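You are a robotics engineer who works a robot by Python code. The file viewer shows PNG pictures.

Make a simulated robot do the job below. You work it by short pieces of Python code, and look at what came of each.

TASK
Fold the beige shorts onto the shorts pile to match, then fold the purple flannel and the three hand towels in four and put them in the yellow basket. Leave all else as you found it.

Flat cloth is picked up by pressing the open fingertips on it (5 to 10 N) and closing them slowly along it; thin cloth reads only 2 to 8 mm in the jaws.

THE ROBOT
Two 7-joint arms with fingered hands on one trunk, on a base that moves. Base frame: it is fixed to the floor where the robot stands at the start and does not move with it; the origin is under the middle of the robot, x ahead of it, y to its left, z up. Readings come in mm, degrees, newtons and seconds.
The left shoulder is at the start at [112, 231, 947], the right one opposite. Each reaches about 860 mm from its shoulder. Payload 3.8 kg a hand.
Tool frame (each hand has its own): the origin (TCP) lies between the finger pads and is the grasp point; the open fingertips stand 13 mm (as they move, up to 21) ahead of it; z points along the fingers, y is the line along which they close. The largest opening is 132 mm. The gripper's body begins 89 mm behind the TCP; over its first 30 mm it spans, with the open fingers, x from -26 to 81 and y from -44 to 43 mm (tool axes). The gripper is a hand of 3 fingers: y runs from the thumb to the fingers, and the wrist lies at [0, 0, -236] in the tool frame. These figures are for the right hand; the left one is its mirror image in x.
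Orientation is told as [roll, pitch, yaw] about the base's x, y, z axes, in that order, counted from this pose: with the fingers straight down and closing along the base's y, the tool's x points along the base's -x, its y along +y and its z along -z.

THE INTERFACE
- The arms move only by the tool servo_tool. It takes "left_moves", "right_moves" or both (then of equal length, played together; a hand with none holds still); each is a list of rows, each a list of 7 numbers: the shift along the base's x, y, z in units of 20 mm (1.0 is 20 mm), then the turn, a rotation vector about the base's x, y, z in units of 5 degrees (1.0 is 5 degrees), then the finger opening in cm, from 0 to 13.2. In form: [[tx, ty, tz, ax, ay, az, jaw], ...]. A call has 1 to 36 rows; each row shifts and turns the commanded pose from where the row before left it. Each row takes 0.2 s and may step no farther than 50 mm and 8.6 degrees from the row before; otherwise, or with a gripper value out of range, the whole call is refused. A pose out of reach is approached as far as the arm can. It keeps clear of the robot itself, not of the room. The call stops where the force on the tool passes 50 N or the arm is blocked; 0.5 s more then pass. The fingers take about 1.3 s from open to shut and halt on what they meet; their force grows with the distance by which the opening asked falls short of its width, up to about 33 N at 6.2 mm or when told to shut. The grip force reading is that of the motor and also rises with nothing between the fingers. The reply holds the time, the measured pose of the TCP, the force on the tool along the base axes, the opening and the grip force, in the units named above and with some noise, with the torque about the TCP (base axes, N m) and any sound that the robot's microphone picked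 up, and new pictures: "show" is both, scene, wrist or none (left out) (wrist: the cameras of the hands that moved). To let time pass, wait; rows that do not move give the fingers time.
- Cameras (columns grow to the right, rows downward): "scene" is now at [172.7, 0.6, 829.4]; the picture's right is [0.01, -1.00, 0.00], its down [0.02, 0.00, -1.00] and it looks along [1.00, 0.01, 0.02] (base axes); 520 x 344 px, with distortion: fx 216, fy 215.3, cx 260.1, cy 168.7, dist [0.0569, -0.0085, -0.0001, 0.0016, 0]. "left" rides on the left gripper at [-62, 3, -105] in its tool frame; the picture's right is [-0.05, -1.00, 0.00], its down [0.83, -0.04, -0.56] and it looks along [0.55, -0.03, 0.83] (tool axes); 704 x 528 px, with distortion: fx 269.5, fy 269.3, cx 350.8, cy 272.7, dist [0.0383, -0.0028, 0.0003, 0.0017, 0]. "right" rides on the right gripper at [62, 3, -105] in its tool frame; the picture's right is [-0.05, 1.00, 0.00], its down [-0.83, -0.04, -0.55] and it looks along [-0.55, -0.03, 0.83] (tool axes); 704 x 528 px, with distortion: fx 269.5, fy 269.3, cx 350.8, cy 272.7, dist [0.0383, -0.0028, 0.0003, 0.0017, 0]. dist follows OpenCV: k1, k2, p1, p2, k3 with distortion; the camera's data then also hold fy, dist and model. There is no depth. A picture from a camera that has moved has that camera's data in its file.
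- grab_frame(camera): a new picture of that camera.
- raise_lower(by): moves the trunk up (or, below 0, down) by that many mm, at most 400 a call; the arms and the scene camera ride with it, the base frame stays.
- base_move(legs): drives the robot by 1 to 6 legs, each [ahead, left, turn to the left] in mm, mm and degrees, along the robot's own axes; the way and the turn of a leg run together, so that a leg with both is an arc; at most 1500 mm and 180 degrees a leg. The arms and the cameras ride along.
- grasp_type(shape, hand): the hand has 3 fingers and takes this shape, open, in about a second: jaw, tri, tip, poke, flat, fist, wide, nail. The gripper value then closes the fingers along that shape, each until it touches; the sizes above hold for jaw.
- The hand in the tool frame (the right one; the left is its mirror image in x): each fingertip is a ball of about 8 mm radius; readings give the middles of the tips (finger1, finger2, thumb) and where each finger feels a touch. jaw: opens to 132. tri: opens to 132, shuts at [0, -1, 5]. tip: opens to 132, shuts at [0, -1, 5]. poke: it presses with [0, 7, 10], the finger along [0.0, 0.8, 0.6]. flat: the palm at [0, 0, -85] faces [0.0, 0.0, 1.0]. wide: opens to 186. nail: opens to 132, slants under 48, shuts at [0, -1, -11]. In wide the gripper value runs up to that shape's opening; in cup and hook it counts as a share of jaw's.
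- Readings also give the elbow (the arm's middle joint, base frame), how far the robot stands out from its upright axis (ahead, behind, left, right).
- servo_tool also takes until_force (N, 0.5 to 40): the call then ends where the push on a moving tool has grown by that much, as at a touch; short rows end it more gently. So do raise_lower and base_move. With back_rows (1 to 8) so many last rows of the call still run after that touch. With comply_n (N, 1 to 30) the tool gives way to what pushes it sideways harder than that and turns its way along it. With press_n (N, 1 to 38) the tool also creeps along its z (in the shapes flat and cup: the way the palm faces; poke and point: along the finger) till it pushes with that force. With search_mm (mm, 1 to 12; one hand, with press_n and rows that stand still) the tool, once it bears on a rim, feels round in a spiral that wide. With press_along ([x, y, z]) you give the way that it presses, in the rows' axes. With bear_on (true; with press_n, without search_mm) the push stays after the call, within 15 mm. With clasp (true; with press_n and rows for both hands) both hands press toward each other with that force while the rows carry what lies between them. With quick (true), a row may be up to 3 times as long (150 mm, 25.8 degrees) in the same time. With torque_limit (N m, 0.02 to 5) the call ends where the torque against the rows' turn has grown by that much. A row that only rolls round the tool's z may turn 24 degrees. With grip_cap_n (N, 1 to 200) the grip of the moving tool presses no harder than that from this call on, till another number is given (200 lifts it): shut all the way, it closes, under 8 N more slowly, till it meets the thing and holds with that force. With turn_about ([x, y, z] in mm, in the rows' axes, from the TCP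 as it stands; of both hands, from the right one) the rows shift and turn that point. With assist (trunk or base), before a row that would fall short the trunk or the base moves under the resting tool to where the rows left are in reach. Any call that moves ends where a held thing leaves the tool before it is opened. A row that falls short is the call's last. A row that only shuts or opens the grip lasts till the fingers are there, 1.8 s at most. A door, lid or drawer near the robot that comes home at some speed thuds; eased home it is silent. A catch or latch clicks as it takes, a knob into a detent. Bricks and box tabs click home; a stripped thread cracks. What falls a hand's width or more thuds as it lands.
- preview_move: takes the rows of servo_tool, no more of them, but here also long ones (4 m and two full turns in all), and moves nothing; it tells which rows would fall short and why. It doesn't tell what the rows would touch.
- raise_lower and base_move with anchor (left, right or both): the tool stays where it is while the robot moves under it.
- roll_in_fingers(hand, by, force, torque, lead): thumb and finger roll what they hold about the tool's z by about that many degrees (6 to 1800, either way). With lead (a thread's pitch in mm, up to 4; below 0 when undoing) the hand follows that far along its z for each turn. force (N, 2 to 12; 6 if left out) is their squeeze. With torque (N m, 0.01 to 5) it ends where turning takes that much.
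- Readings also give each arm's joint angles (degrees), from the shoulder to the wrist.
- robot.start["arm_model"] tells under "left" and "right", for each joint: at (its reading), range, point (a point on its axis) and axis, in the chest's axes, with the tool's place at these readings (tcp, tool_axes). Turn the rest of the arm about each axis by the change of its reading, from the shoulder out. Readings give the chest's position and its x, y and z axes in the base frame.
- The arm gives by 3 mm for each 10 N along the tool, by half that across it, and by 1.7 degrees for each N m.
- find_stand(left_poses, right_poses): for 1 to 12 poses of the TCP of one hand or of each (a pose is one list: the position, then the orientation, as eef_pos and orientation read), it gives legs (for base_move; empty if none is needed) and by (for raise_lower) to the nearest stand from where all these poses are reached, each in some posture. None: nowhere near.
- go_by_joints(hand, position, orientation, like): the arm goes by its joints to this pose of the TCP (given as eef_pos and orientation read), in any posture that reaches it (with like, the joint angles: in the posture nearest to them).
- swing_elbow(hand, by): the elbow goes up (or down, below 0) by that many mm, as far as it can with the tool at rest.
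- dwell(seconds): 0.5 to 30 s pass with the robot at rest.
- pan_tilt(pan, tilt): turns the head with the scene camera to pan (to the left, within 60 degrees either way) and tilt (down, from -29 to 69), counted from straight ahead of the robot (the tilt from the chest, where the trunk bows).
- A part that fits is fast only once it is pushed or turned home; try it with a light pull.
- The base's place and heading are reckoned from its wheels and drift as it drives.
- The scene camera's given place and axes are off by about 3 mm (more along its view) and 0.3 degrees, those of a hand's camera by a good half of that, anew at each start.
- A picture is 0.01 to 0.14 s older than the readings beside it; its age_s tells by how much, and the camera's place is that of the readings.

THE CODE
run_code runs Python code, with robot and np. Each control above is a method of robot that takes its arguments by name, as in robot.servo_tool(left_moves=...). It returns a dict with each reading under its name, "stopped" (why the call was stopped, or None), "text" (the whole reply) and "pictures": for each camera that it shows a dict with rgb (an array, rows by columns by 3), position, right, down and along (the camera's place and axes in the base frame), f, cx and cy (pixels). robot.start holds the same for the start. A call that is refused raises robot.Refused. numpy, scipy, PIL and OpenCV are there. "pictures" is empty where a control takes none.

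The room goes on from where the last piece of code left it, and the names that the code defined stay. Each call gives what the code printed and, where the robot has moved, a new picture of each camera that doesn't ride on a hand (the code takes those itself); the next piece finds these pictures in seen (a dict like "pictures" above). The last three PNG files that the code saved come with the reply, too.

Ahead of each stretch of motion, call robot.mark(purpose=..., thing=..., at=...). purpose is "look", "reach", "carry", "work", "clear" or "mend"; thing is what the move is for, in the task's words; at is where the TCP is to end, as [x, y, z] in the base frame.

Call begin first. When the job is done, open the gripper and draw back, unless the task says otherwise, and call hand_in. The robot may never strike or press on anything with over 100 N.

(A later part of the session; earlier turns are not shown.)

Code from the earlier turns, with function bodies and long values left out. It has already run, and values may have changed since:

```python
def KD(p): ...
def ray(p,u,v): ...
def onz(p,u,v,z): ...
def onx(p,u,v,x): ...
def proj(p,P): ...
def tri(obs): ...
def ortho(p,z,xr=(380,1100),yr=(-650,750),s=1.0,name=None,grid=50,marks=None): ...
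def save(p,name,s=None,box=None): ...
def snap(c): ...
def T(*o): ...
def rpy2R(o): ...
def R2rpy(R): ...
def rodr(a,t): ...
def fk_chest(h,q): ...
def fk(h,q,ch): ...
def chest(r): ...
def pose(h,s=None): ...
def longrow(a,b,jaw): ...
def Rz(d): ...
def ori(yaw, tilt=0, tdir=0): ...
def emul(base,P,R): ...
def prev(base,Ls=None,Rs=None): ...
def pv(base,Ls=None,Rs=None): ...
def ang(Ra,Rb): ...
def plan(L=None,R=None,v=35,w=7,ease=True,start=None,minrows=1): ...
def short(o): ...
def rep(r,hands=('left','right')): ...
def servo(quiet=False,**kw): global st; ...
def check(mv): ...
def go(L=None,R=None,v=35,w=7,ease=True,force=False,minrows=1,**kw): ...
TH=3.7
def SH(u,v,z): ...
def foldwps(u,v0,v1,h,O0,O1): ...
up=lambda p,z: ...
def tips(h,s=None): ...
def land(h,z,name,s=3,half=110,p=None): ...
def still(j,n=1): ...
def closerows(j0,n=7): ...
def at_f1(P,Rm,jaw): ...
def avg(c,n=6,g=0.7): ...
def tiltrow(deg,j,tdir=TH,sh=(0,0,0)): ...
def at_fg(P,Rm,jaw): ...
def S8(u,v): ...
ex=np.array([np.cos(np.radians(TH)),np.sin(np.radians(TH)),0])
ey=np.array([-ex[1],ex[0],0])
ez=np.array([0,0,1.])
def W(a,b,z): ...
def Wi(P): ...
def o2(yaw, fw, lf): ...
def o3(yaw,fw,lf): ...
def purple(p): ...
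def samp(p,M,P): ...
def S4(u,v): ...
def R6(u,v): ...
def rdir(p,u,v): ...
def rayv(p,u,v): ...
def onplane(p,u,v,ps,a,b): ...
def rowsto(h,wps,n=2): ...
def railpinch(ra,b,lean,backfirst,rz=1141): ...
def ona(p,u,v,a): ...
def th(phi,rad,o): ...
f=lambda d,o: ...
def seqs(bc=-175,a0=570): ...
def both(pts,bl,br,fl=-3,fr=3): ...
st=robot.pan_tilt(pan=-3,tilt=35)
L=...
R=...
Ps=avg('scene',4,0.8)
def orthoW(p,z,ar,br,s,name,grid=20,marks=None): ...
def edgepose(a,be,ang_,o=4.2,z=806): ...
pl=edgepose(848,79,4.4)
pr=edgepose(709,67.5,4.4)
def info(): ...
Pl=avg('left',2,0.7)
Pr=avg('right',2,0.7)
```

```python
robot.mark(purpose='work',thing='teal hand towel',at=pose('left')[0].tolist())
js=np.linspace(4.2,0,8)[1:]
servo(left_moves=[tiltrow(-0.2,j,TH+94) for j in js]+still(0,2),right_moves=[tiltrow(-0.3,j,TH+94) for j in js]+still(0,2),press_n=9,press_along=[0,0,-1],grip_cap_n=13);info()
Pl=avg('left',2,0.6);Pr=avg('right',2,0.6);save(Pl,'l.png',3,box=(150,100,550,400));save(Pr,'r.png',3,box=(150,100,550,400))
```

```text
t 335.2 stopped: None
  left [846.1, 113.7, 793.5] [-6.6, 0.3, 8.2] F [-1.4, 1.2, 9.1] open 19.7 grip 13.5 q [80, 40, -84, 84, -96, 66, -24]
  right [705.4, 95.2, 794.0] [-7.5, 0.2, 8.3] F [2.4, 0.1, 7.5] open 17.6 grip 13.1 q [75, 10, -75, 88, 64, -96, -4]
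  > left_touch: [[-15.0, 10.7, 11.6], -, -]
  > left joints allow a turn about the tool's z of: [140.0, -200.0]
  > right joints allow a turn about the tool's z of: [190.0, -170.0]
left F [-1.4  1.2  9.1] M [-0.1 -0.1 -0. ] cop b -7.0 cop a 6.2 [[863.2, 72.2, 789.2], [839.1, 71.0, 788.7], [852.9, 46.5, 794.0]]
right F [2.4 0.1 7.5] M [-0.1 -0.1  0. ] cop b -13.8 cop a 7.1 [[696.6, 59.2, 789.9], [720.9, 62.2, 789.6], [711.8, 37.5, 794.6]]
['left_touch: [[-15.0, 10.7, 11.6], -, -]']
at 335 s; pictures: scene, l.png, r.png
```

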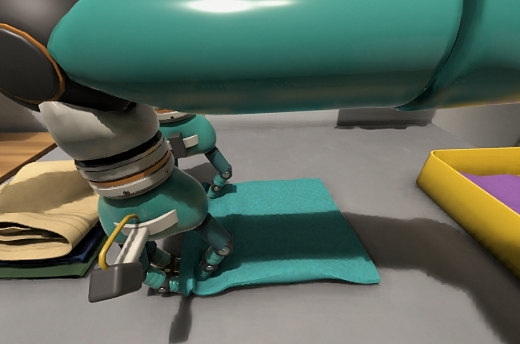

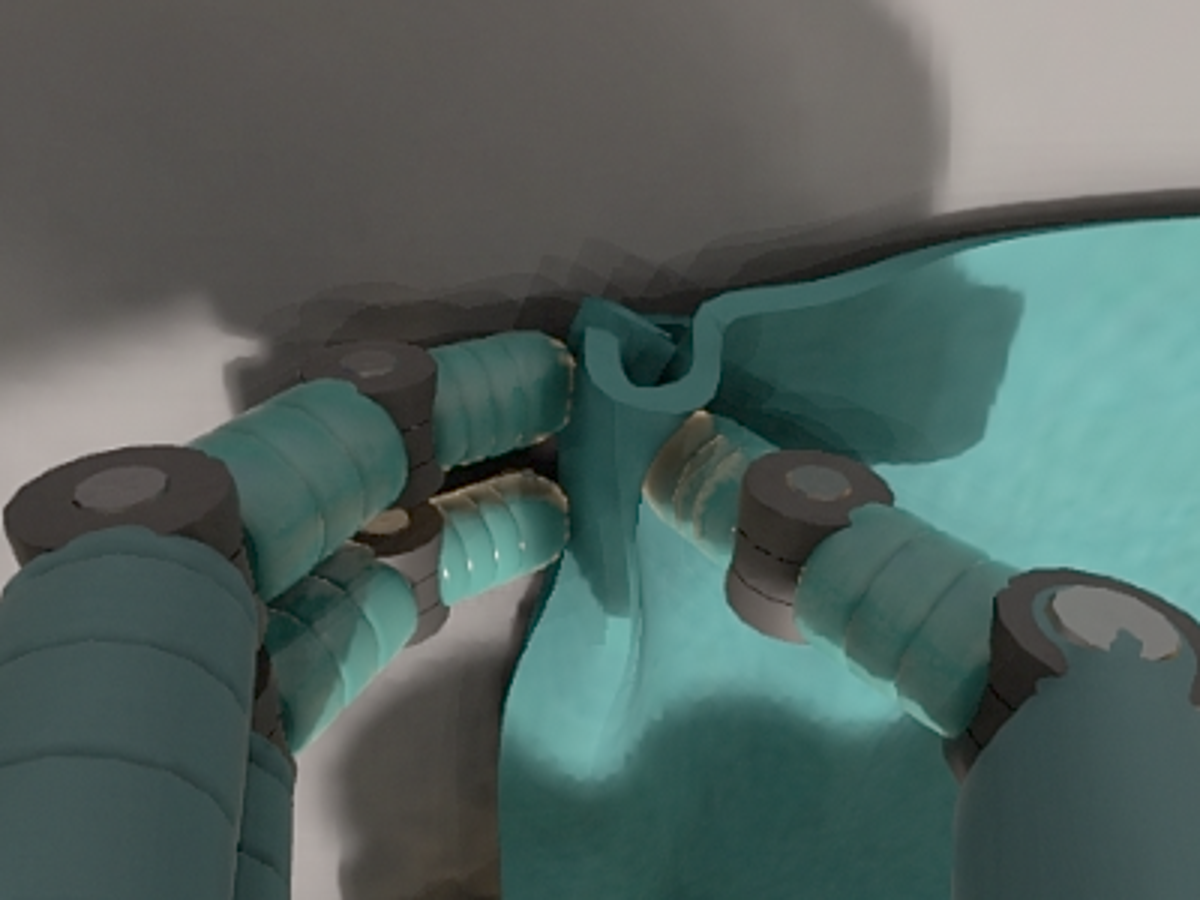

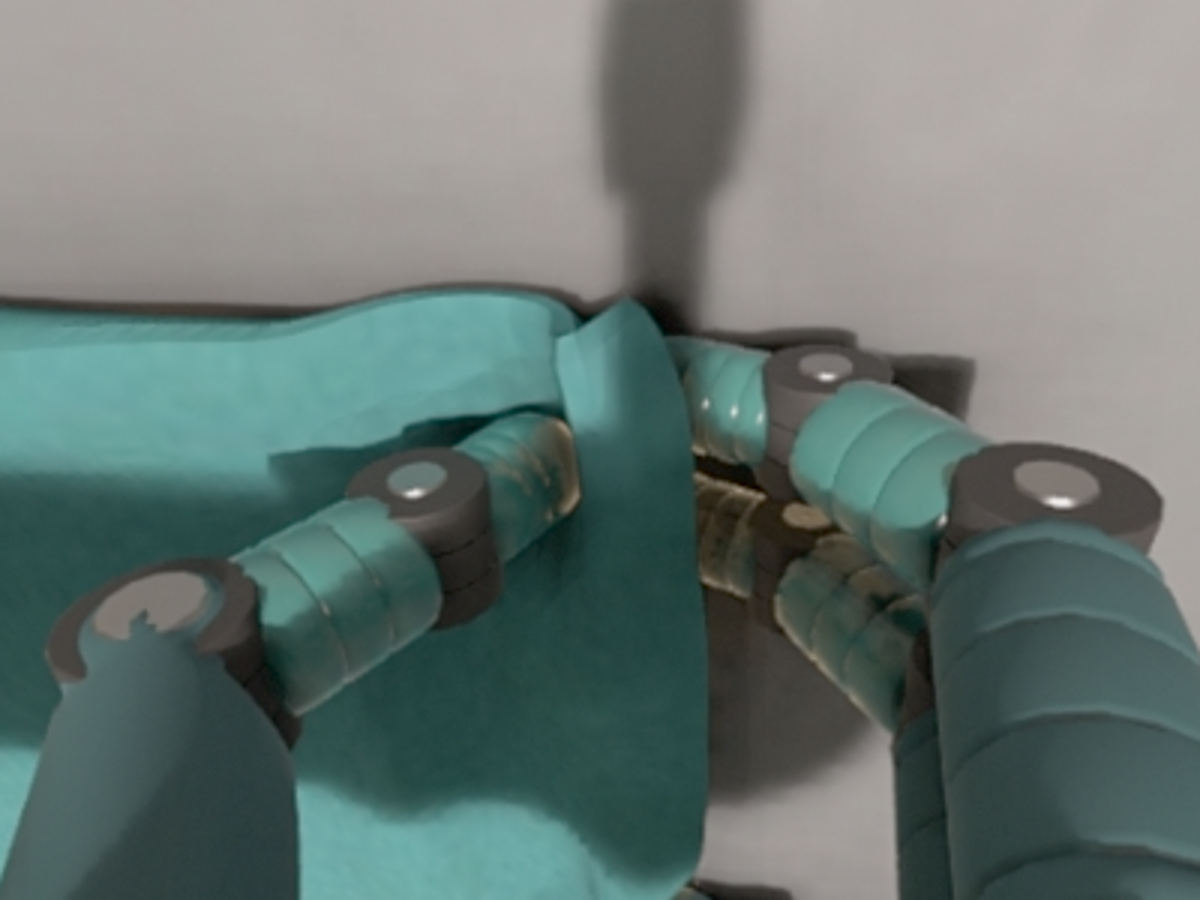

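```python
robot.mark(purpose='carry',thing='teal hand towel',at=W(852,40,870).tolist())
go(L=[(W(851,57,820),o2(4,0,-6),0),(W(853,35,870),o2(3,2,-8),0)],R=[(W(710,47,820),o2(4,1,-6),0),(W(710,26,870),o2(3,6,-6),0)],v=14)
Pl=avg('left',2,0.6);Pr=avg('right',2,0.6);Ps=avg('scene',3);save(Pl,'l.png',2);save(Pr,'r.png',1.5);save(Ps,'s.png',3);print(st['left_fingertips'],st['right_fingertips'])
```

```text
t 337.3 stopped: None
  left [847.5, 92.3, 866.1] [-7.7, -1.3, 6.5] F [-1.7, 0.0, -0.3] open 14.3 grip 13.0 q [86, 42, -80, 90, -93, 71, -22]
  right [706.9, 71.8, 865.6] [-5.6, -5.6, 6.9] F [2.3, 1.0, 0.3] open 11.4 grip 12.7 q [81, 18, -73, 103, 68, -99, 6]
  > left joints allow a turn about the tool's z of: [150.0, -190.0]
  > right joints allow a turn about the tool's z of: [170.0, -180.0]
[[-12.0, 11.9, 4.6], [12.5, 11.9, 4.5], [-0.4, -12.1, 1.9]] [[11.8, 10.1, 4.2], [-12.1, 11.0, 3.4], [0.1, -9.6, 2.0]]
at 337 s; pictures: scene, l.png, r.png, s.png
```

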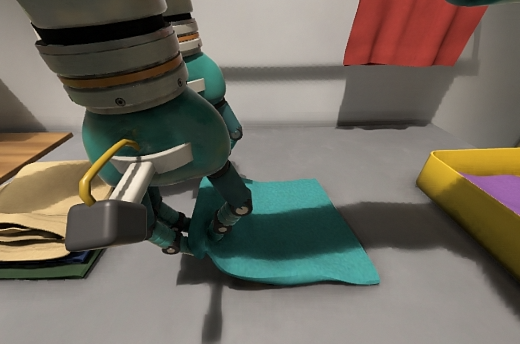

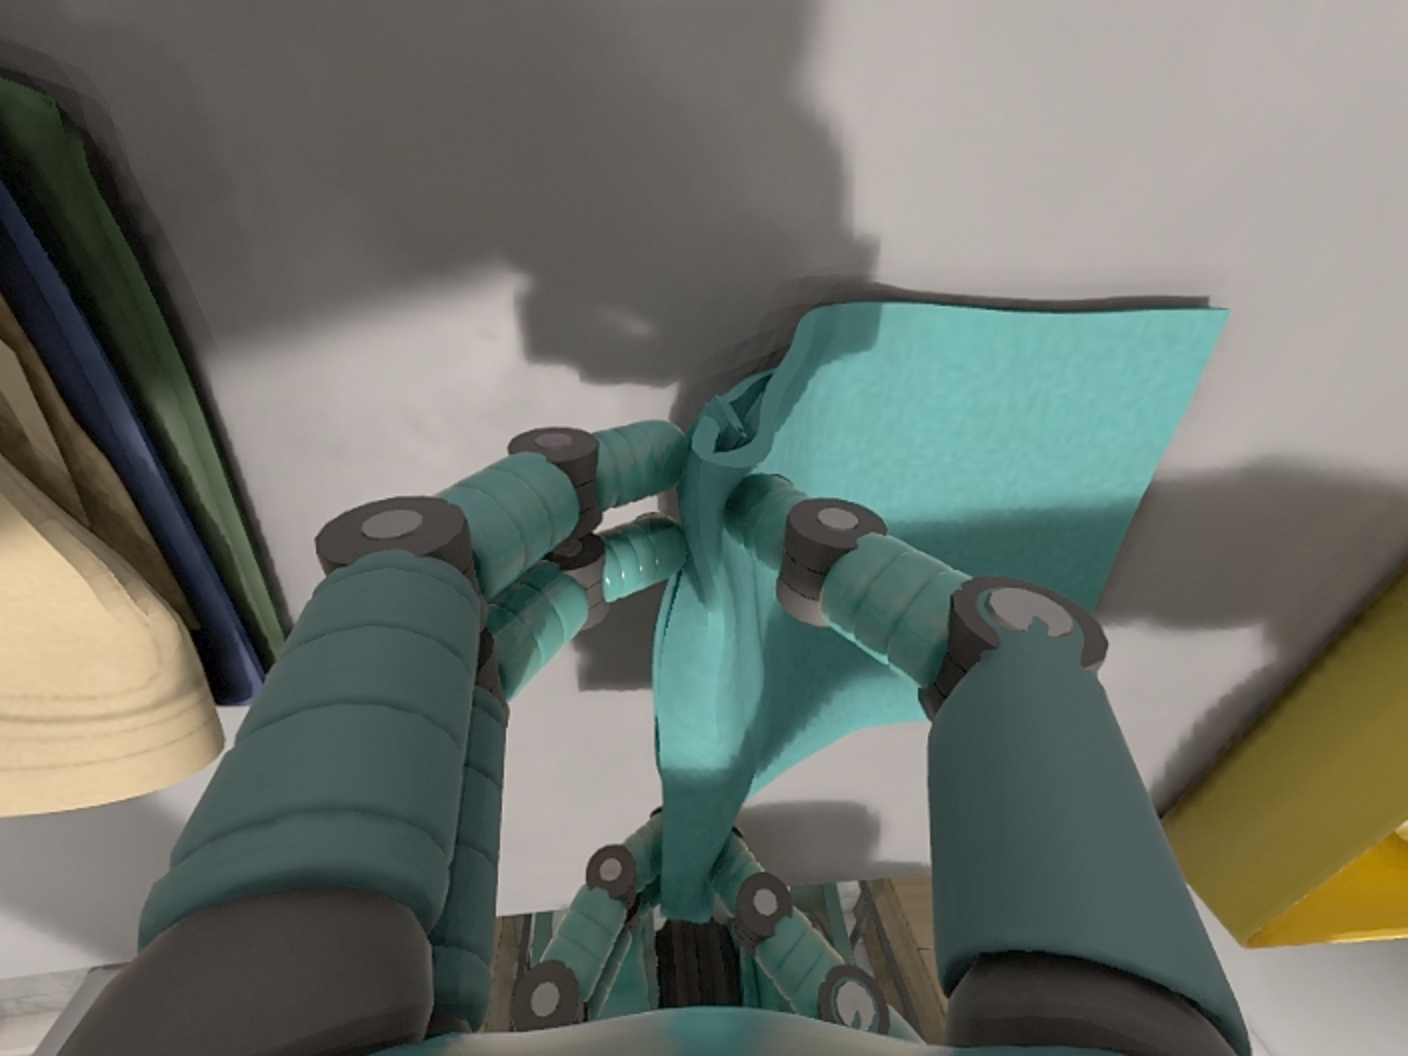

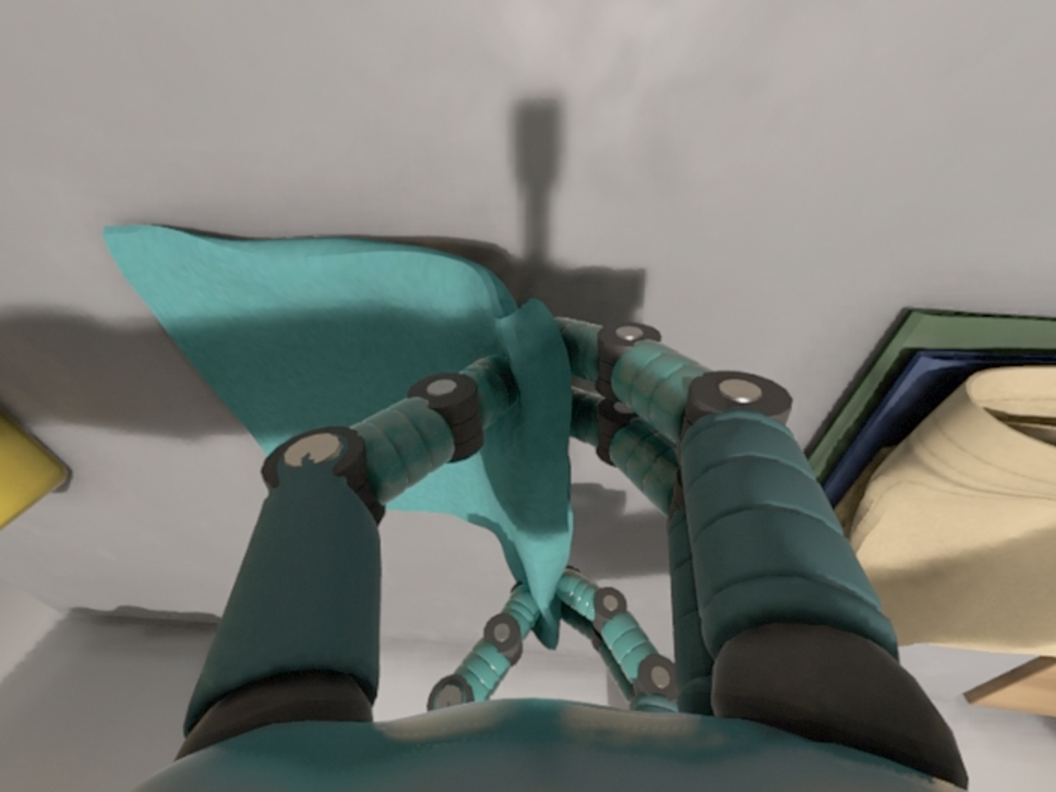

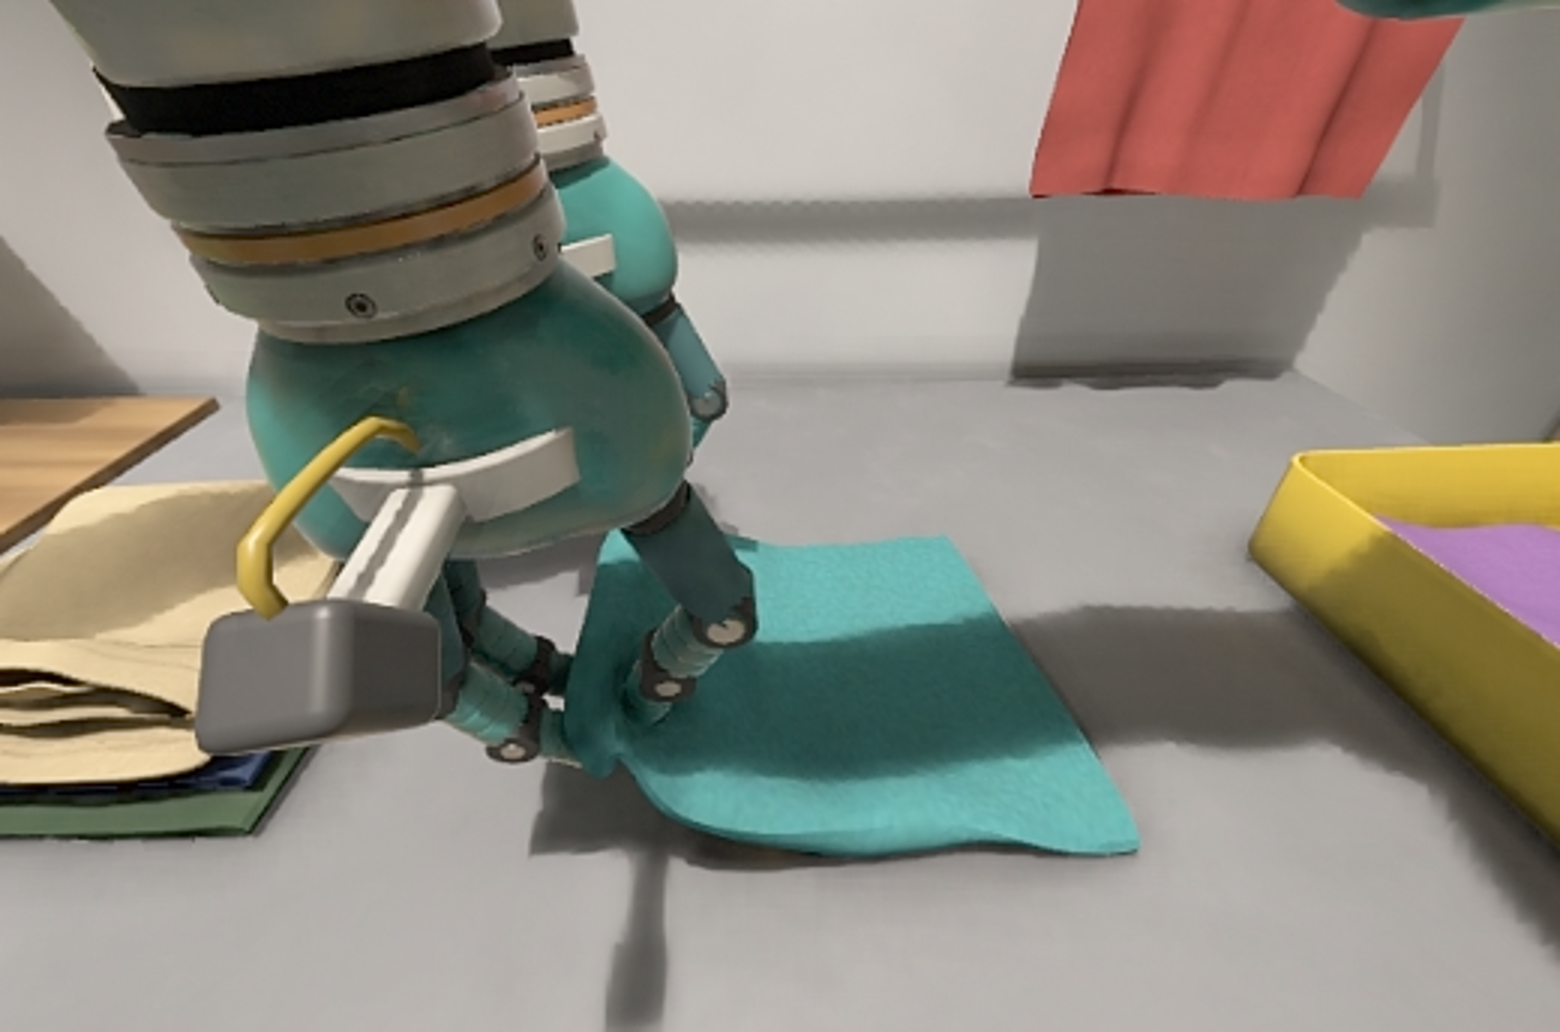

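```python
L=[(W(858,-10,960),o2(1,8,-14),0),(W(868,-50,1075),o2(0,16,-22),0)]
R=[(W(719,-14,960),o2(1,16,-4),0),(W(729,-50,1075),o2(0,32,0),0)]
robot.mark(purpose='carry',thing='teal hand towel',at=L[-1][0].tolist())
go(L=L,R=R,v=25)
st=robot.pan_tilt(pan=-60,tilt=35)
Pl=avg('left',2,0.6);Pr=avg('right',2,0.6);Ps=avg('scene',3);save(Pl,'l.png',1.5);save(Pr,'r.png',1.5);save(Ps,'s.png',3);print(st['left_opening'],st['right_opening'],st['stands out'],st['right_elbow'])
```

```text
t 340.2 stopped: None
  left [869.2, 6.0, 1075.0] [-22.6, -15.7, 7.1] F [-2.3, 0.6, -0.2] open 12.9 grip 13.0 q [100, 44, -68, 97, -91, 71, -14]
  right [730.7, -5.3, 1076.3] [-0.6, -31.8, 3.8] F [1.7, -0.5, -0.1] open 10.7 grip 13.1 q [108, 43, -69, 132, 78, -99, 22]
  > left joints allow a turn about the tool's z of: [150.0, -180.0]
  > right joints allow a turn about the tool's z of: [150.0, -190.0]
12.9 10.7 [555.0, 280.0, 398.0, 377.0] [718.3, -287.8, 1290.0]
at 342 s; pictures: scene, l.png, r.png, s.png
```

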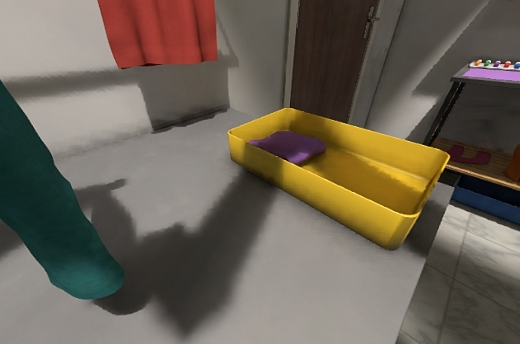

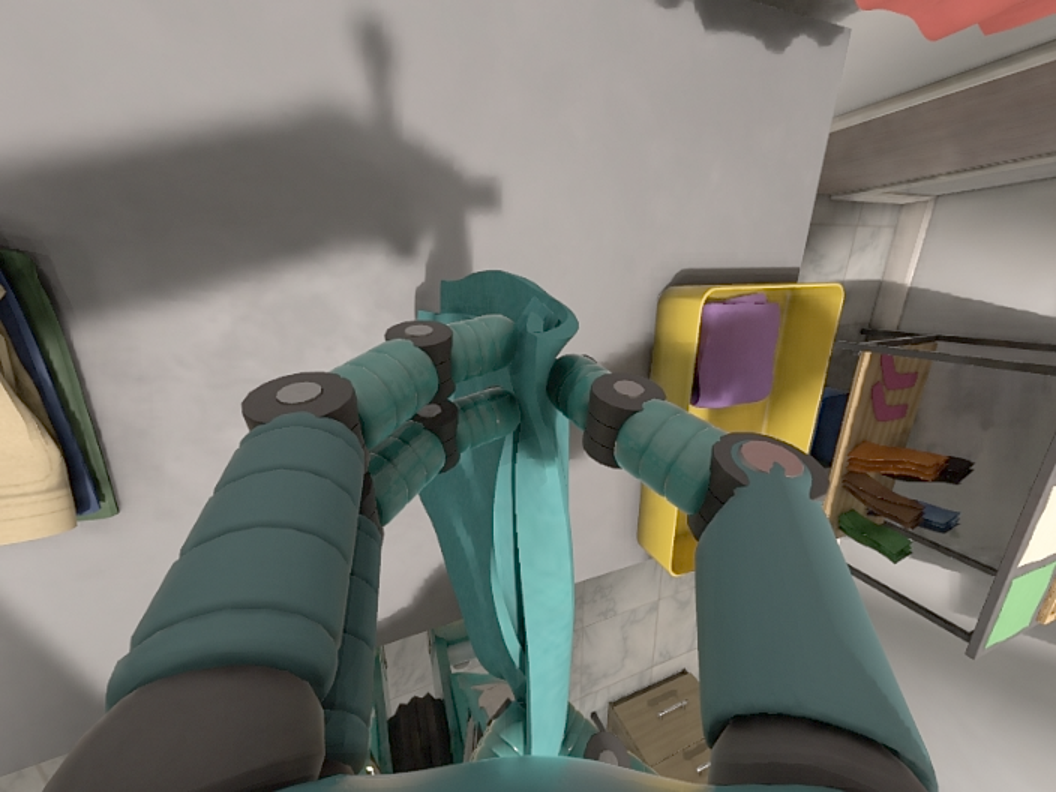

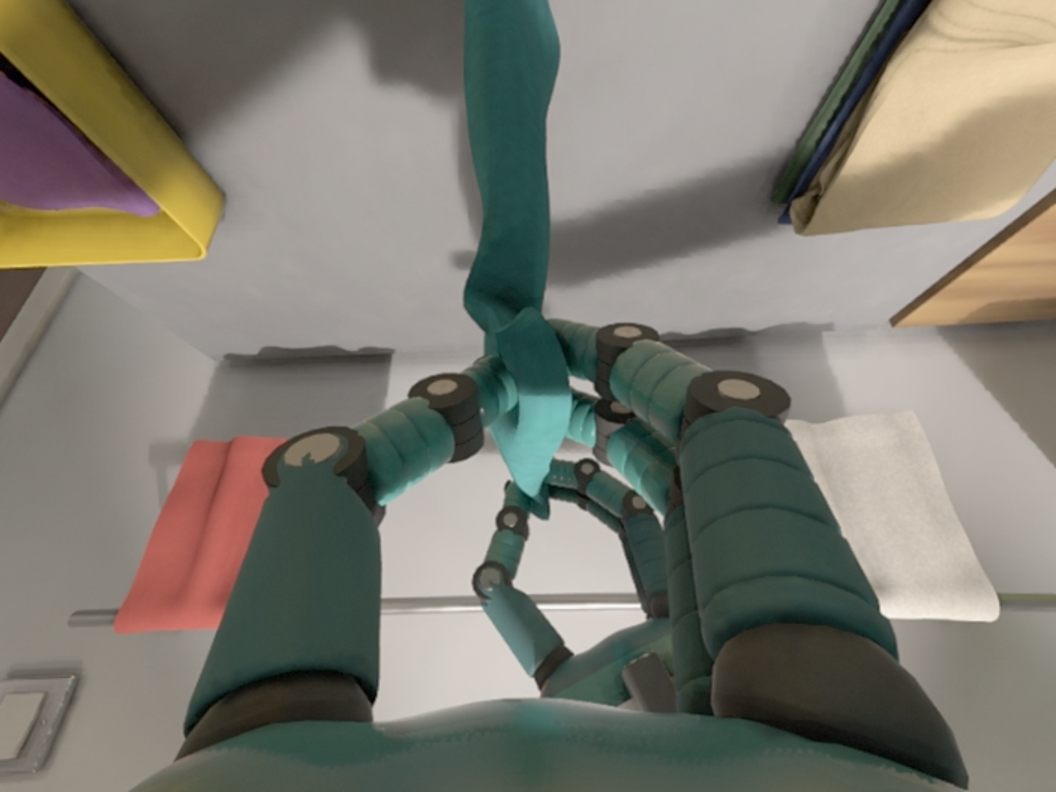

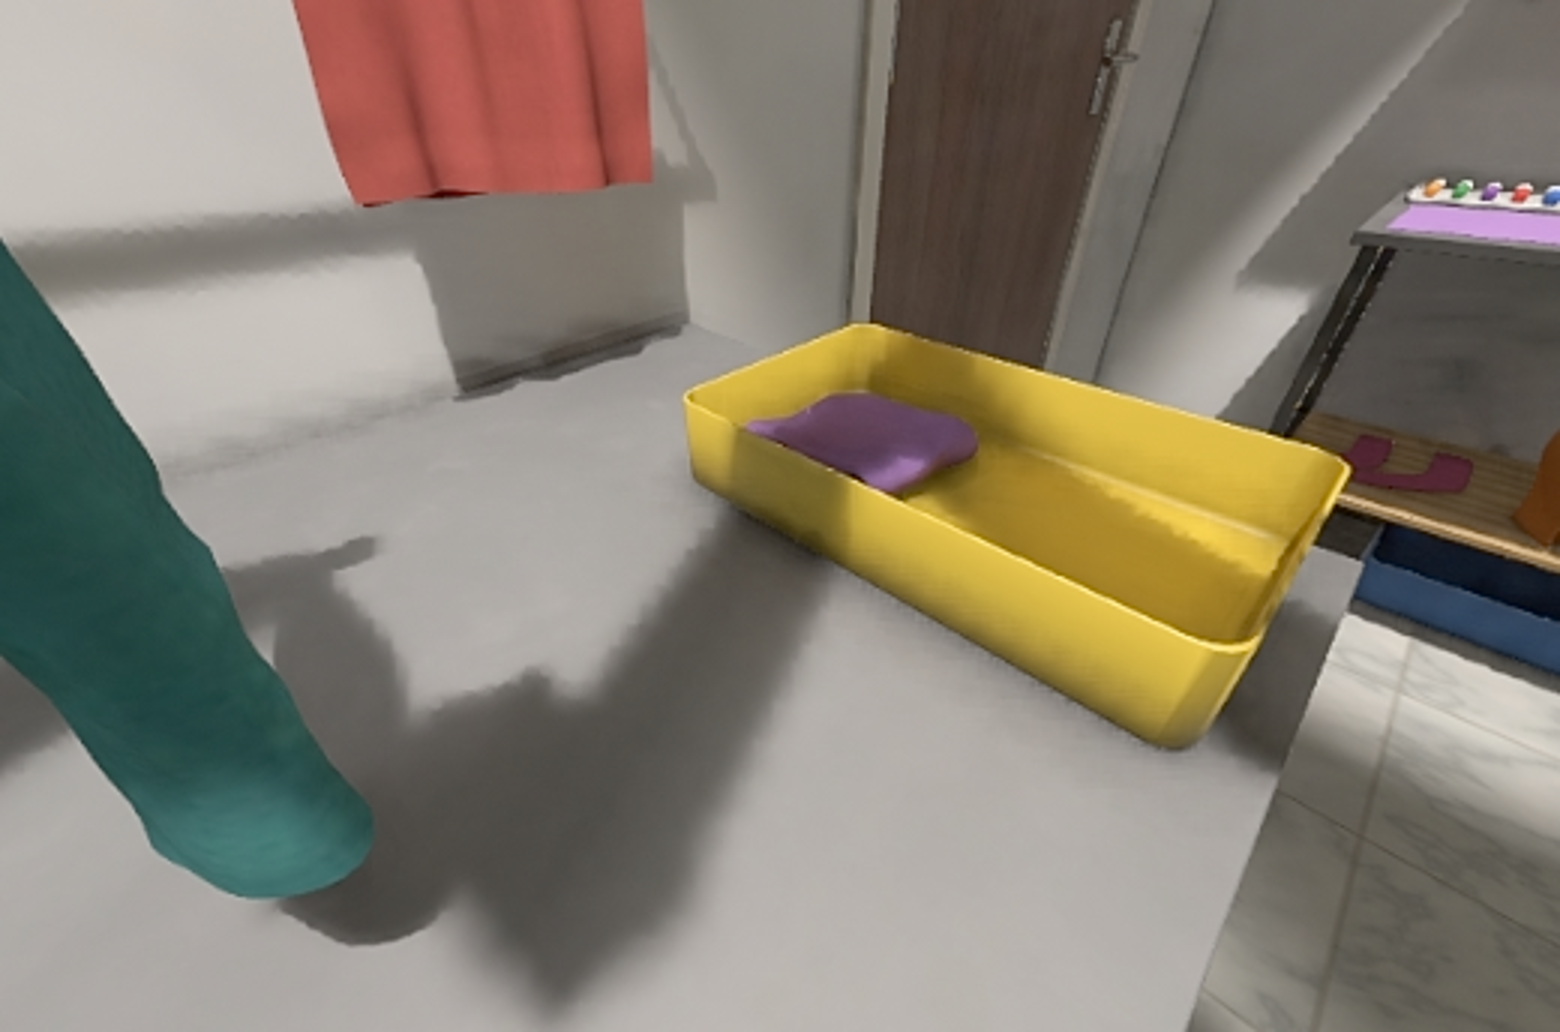

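```python
print('blue box',onz(Ps,1355/3,610/3,0),onz(Ps,1555/3,672/3,0))
print('shelf top',T((Ps,1355,240,3),(Pl,1050,365,1.5)))
for nm,(u,v) in dict(leg1=(862,330),leg2=(843,565),dr1=(610,705),dr2=(685,672),dr3=(625,745)).items(): print(nm,onz(Pl,u/1.5,v/1.5,0).round(),onz(Pl,u/1.5,v/1.5,400).round())
ortho(Pl,0,xr=(-900,900),yr=(-1800,400),s=0.6,name='o.png',grid=200)
print('hem',T((Pl,442,282,1.5),(Ps,100,100,3)) if False else '', Wi(onz(Ps,270/3,895/3,860)),Wi(onz(Ps,270/3,895/3,840)))
```

```text
blue box [  496.1 -1734.5     0. ] [  202.2 -1807.7     0. ]
[  776.9 -1523.1   756.7] [5.  7.4]
shelf top [  776.9 -1523.1   756.7]
leg1 [  799. -2141.     0.] [  832. -1400.   400.]
leg2 [ -586. -2602.     0.] [  -85. -1706.   400.]
dr1 [-1001. -1006.     0.] [-360. -648.  400.]
dr2 [ -977. -1468.     0.] [-345. -955.  400.]
dr3 [-1319. -1137.     0.] [-571. -735.  400.]
hem  [696.4 -52.1 860. ] [713.2 -48.6 840. ]
at 342 s; pictures: o.png
```

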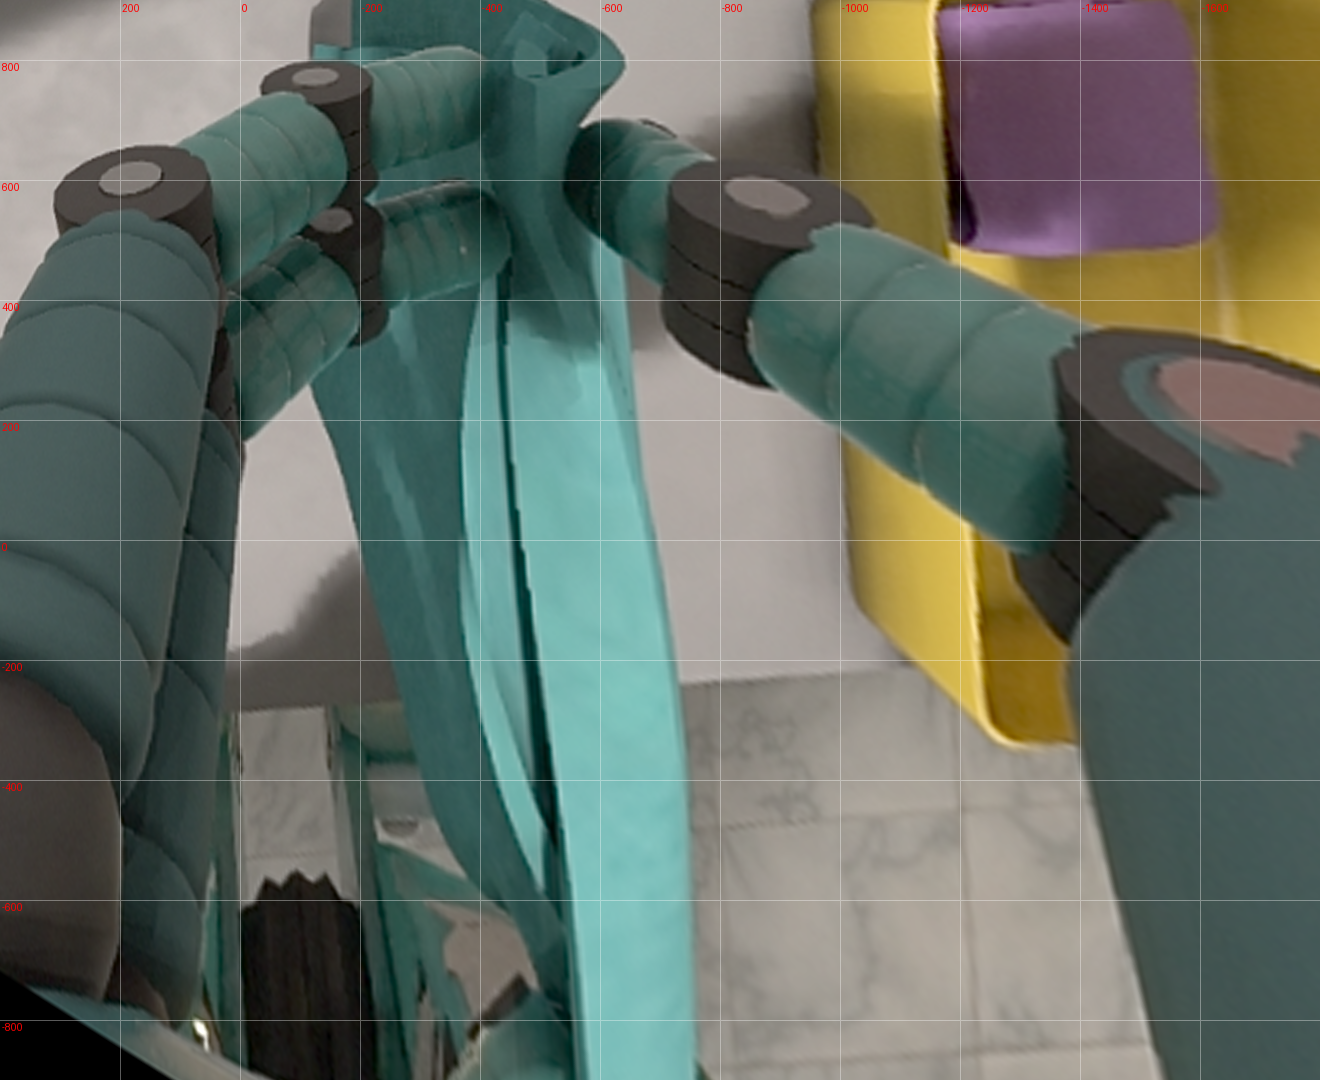

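```python
robot.mark(purpose='carry',thing='teal hand towel',at=W(573,-398,1075).tolist())
st=robot.base_move(legs=[[-156,-348,0]]);rep(st,['left','right']);print(st['robot x, y, heading'])
st=robot.pan_tilt(pan=-8,tilt=42)
Pl=avg('left',2,0.6);Pr=avg('right',2,0.6);Ps=avg('scene',4);save(Pl,'l.png',2);save(Ps,'s.png',3);orthoW(Ps,854,(480,940),(-620,-280),3,'o.png');print(Wi(pose('left')[0]),Wi(pose('right')[0]))
```

```text
t 346.1 stopped: None
  left [737.1, -344.2, 1073.4] [-22.7, -15.9, 7.2] F [-1.1, -0.3, -0.6] open 12.9 grip 12.9 q [100, 45, -68, 97, -91, 71, -14]
  right [597.9, -354.3, 1074.9] [-0.6, -31.6, 3.9] F [1.9, 0.5, -1.0] open 10.7 grip 12.9 q [108, 43, -69, 132, 78, -99, 22]
[231.5, -353.9, 3.9]
[ 711.5 -391.9 1075.2] [ 572.6 -393.3 1074.8]
at 349 s; pictures: scene, l.png, s.png, o.png
```

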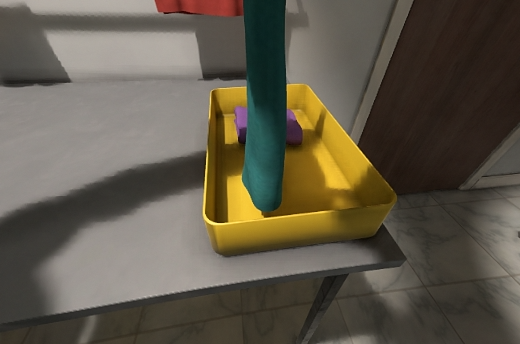

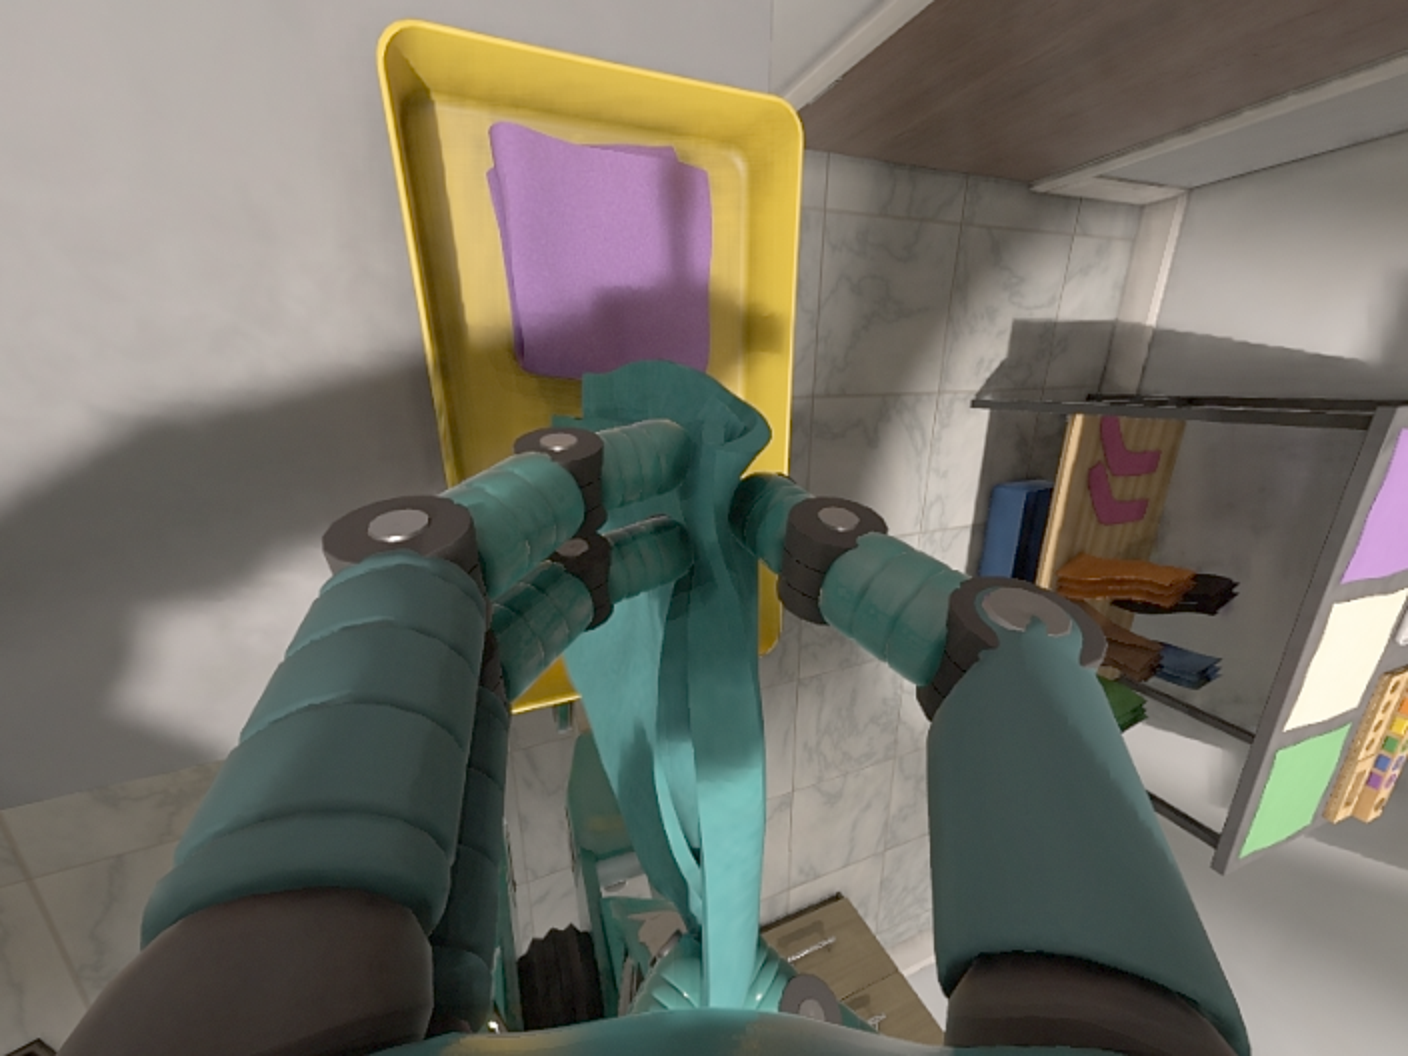

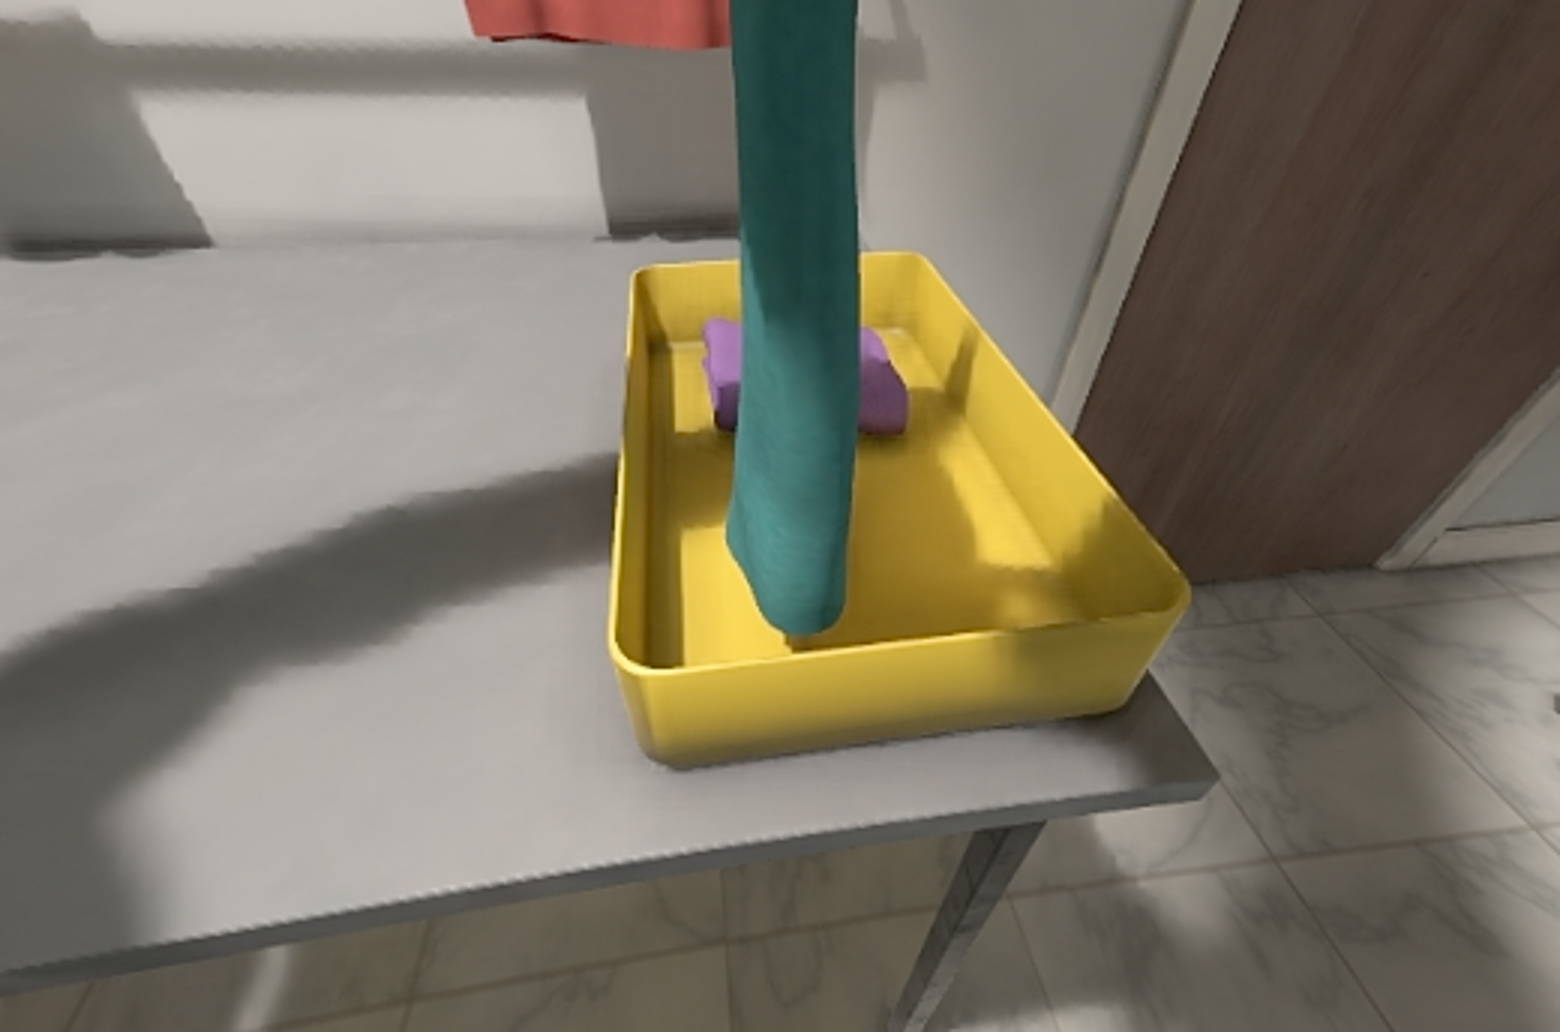

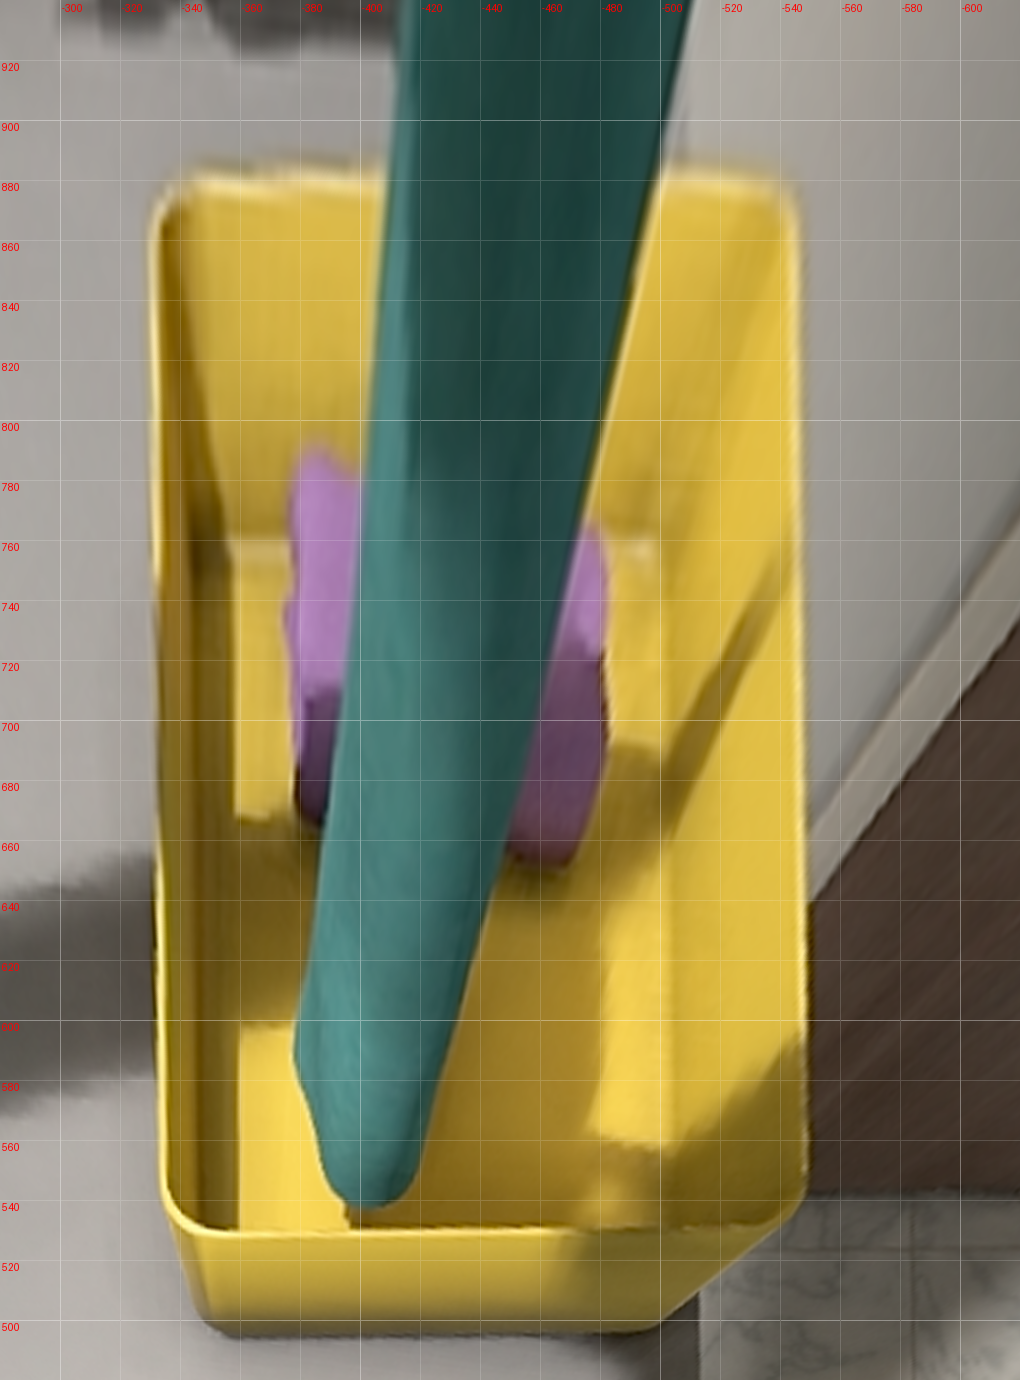

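```python
print([Wi(onz(Pl,u/2,v/2,862)) for u,v in [(583,378),(553,417)]])
def bask(pts,al,ar):
    return [(W(al,b,z),o2(0,fl,ll),0) for b,z,fl,ll,fr,lr in pts],[(W(ar,b,z),o2(0,fr,lr),0) for b,z,fl,ll,fr,lr in pts]
L,R=bask([(-375,1030,12,-14,24,-2),(-378,1004,9,-10,18,-4),(-412,990,7,-8,14,-4),(-452,962,5,-8,10,-5),(-490,922,2,-8,6,-6),(-510,884,0,-8,4,-8)],710,573)
robot.mark(purpose='work',thing='teal hand towel',at=L[-1][0].tolist())
go(L=L,R=R,v=20)
Pl=avg('left',2,0.6);Pr=avg('right',2,0.6);Ps=avg('scene',4);save(Ps,'s.png',3);orthoW(Pl,788,(500,800),(-570,-310),4,'l.png',marks=tips('left'));orthoW(Pr,788,(500,800),(-570,-310),4,'r.png',marks=tips('right'))
```

```text
[array([ 740.6, -409.3,  862. ]), array([ 719.6, -391. ,  862. ])]
t 352.9 stopped: None
  left [743.4, -461.7, 881.9] [-8.1, 0.2, 3.9] F [-1.4, 0.1, -0.9] open 12.7 grip 13.5 q [96, 5, -78, 47, -88, 76, -29]
  right [604.7, -472.4, 885.8] [-8.0, -4.0, 3.9] F [1.0, -0.7, -0.6] open 10.7 grip 12.4 q [85, 54, -81, 123, 77, -87, -2]
  > left joints allow a turn about the tool's z of: [140.0, -200.0]
  > right joints allow a turn about the tool's z of: [180.0, -170.0]
at 353 s; pictures: scene, s.png, l.png, r.png
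```

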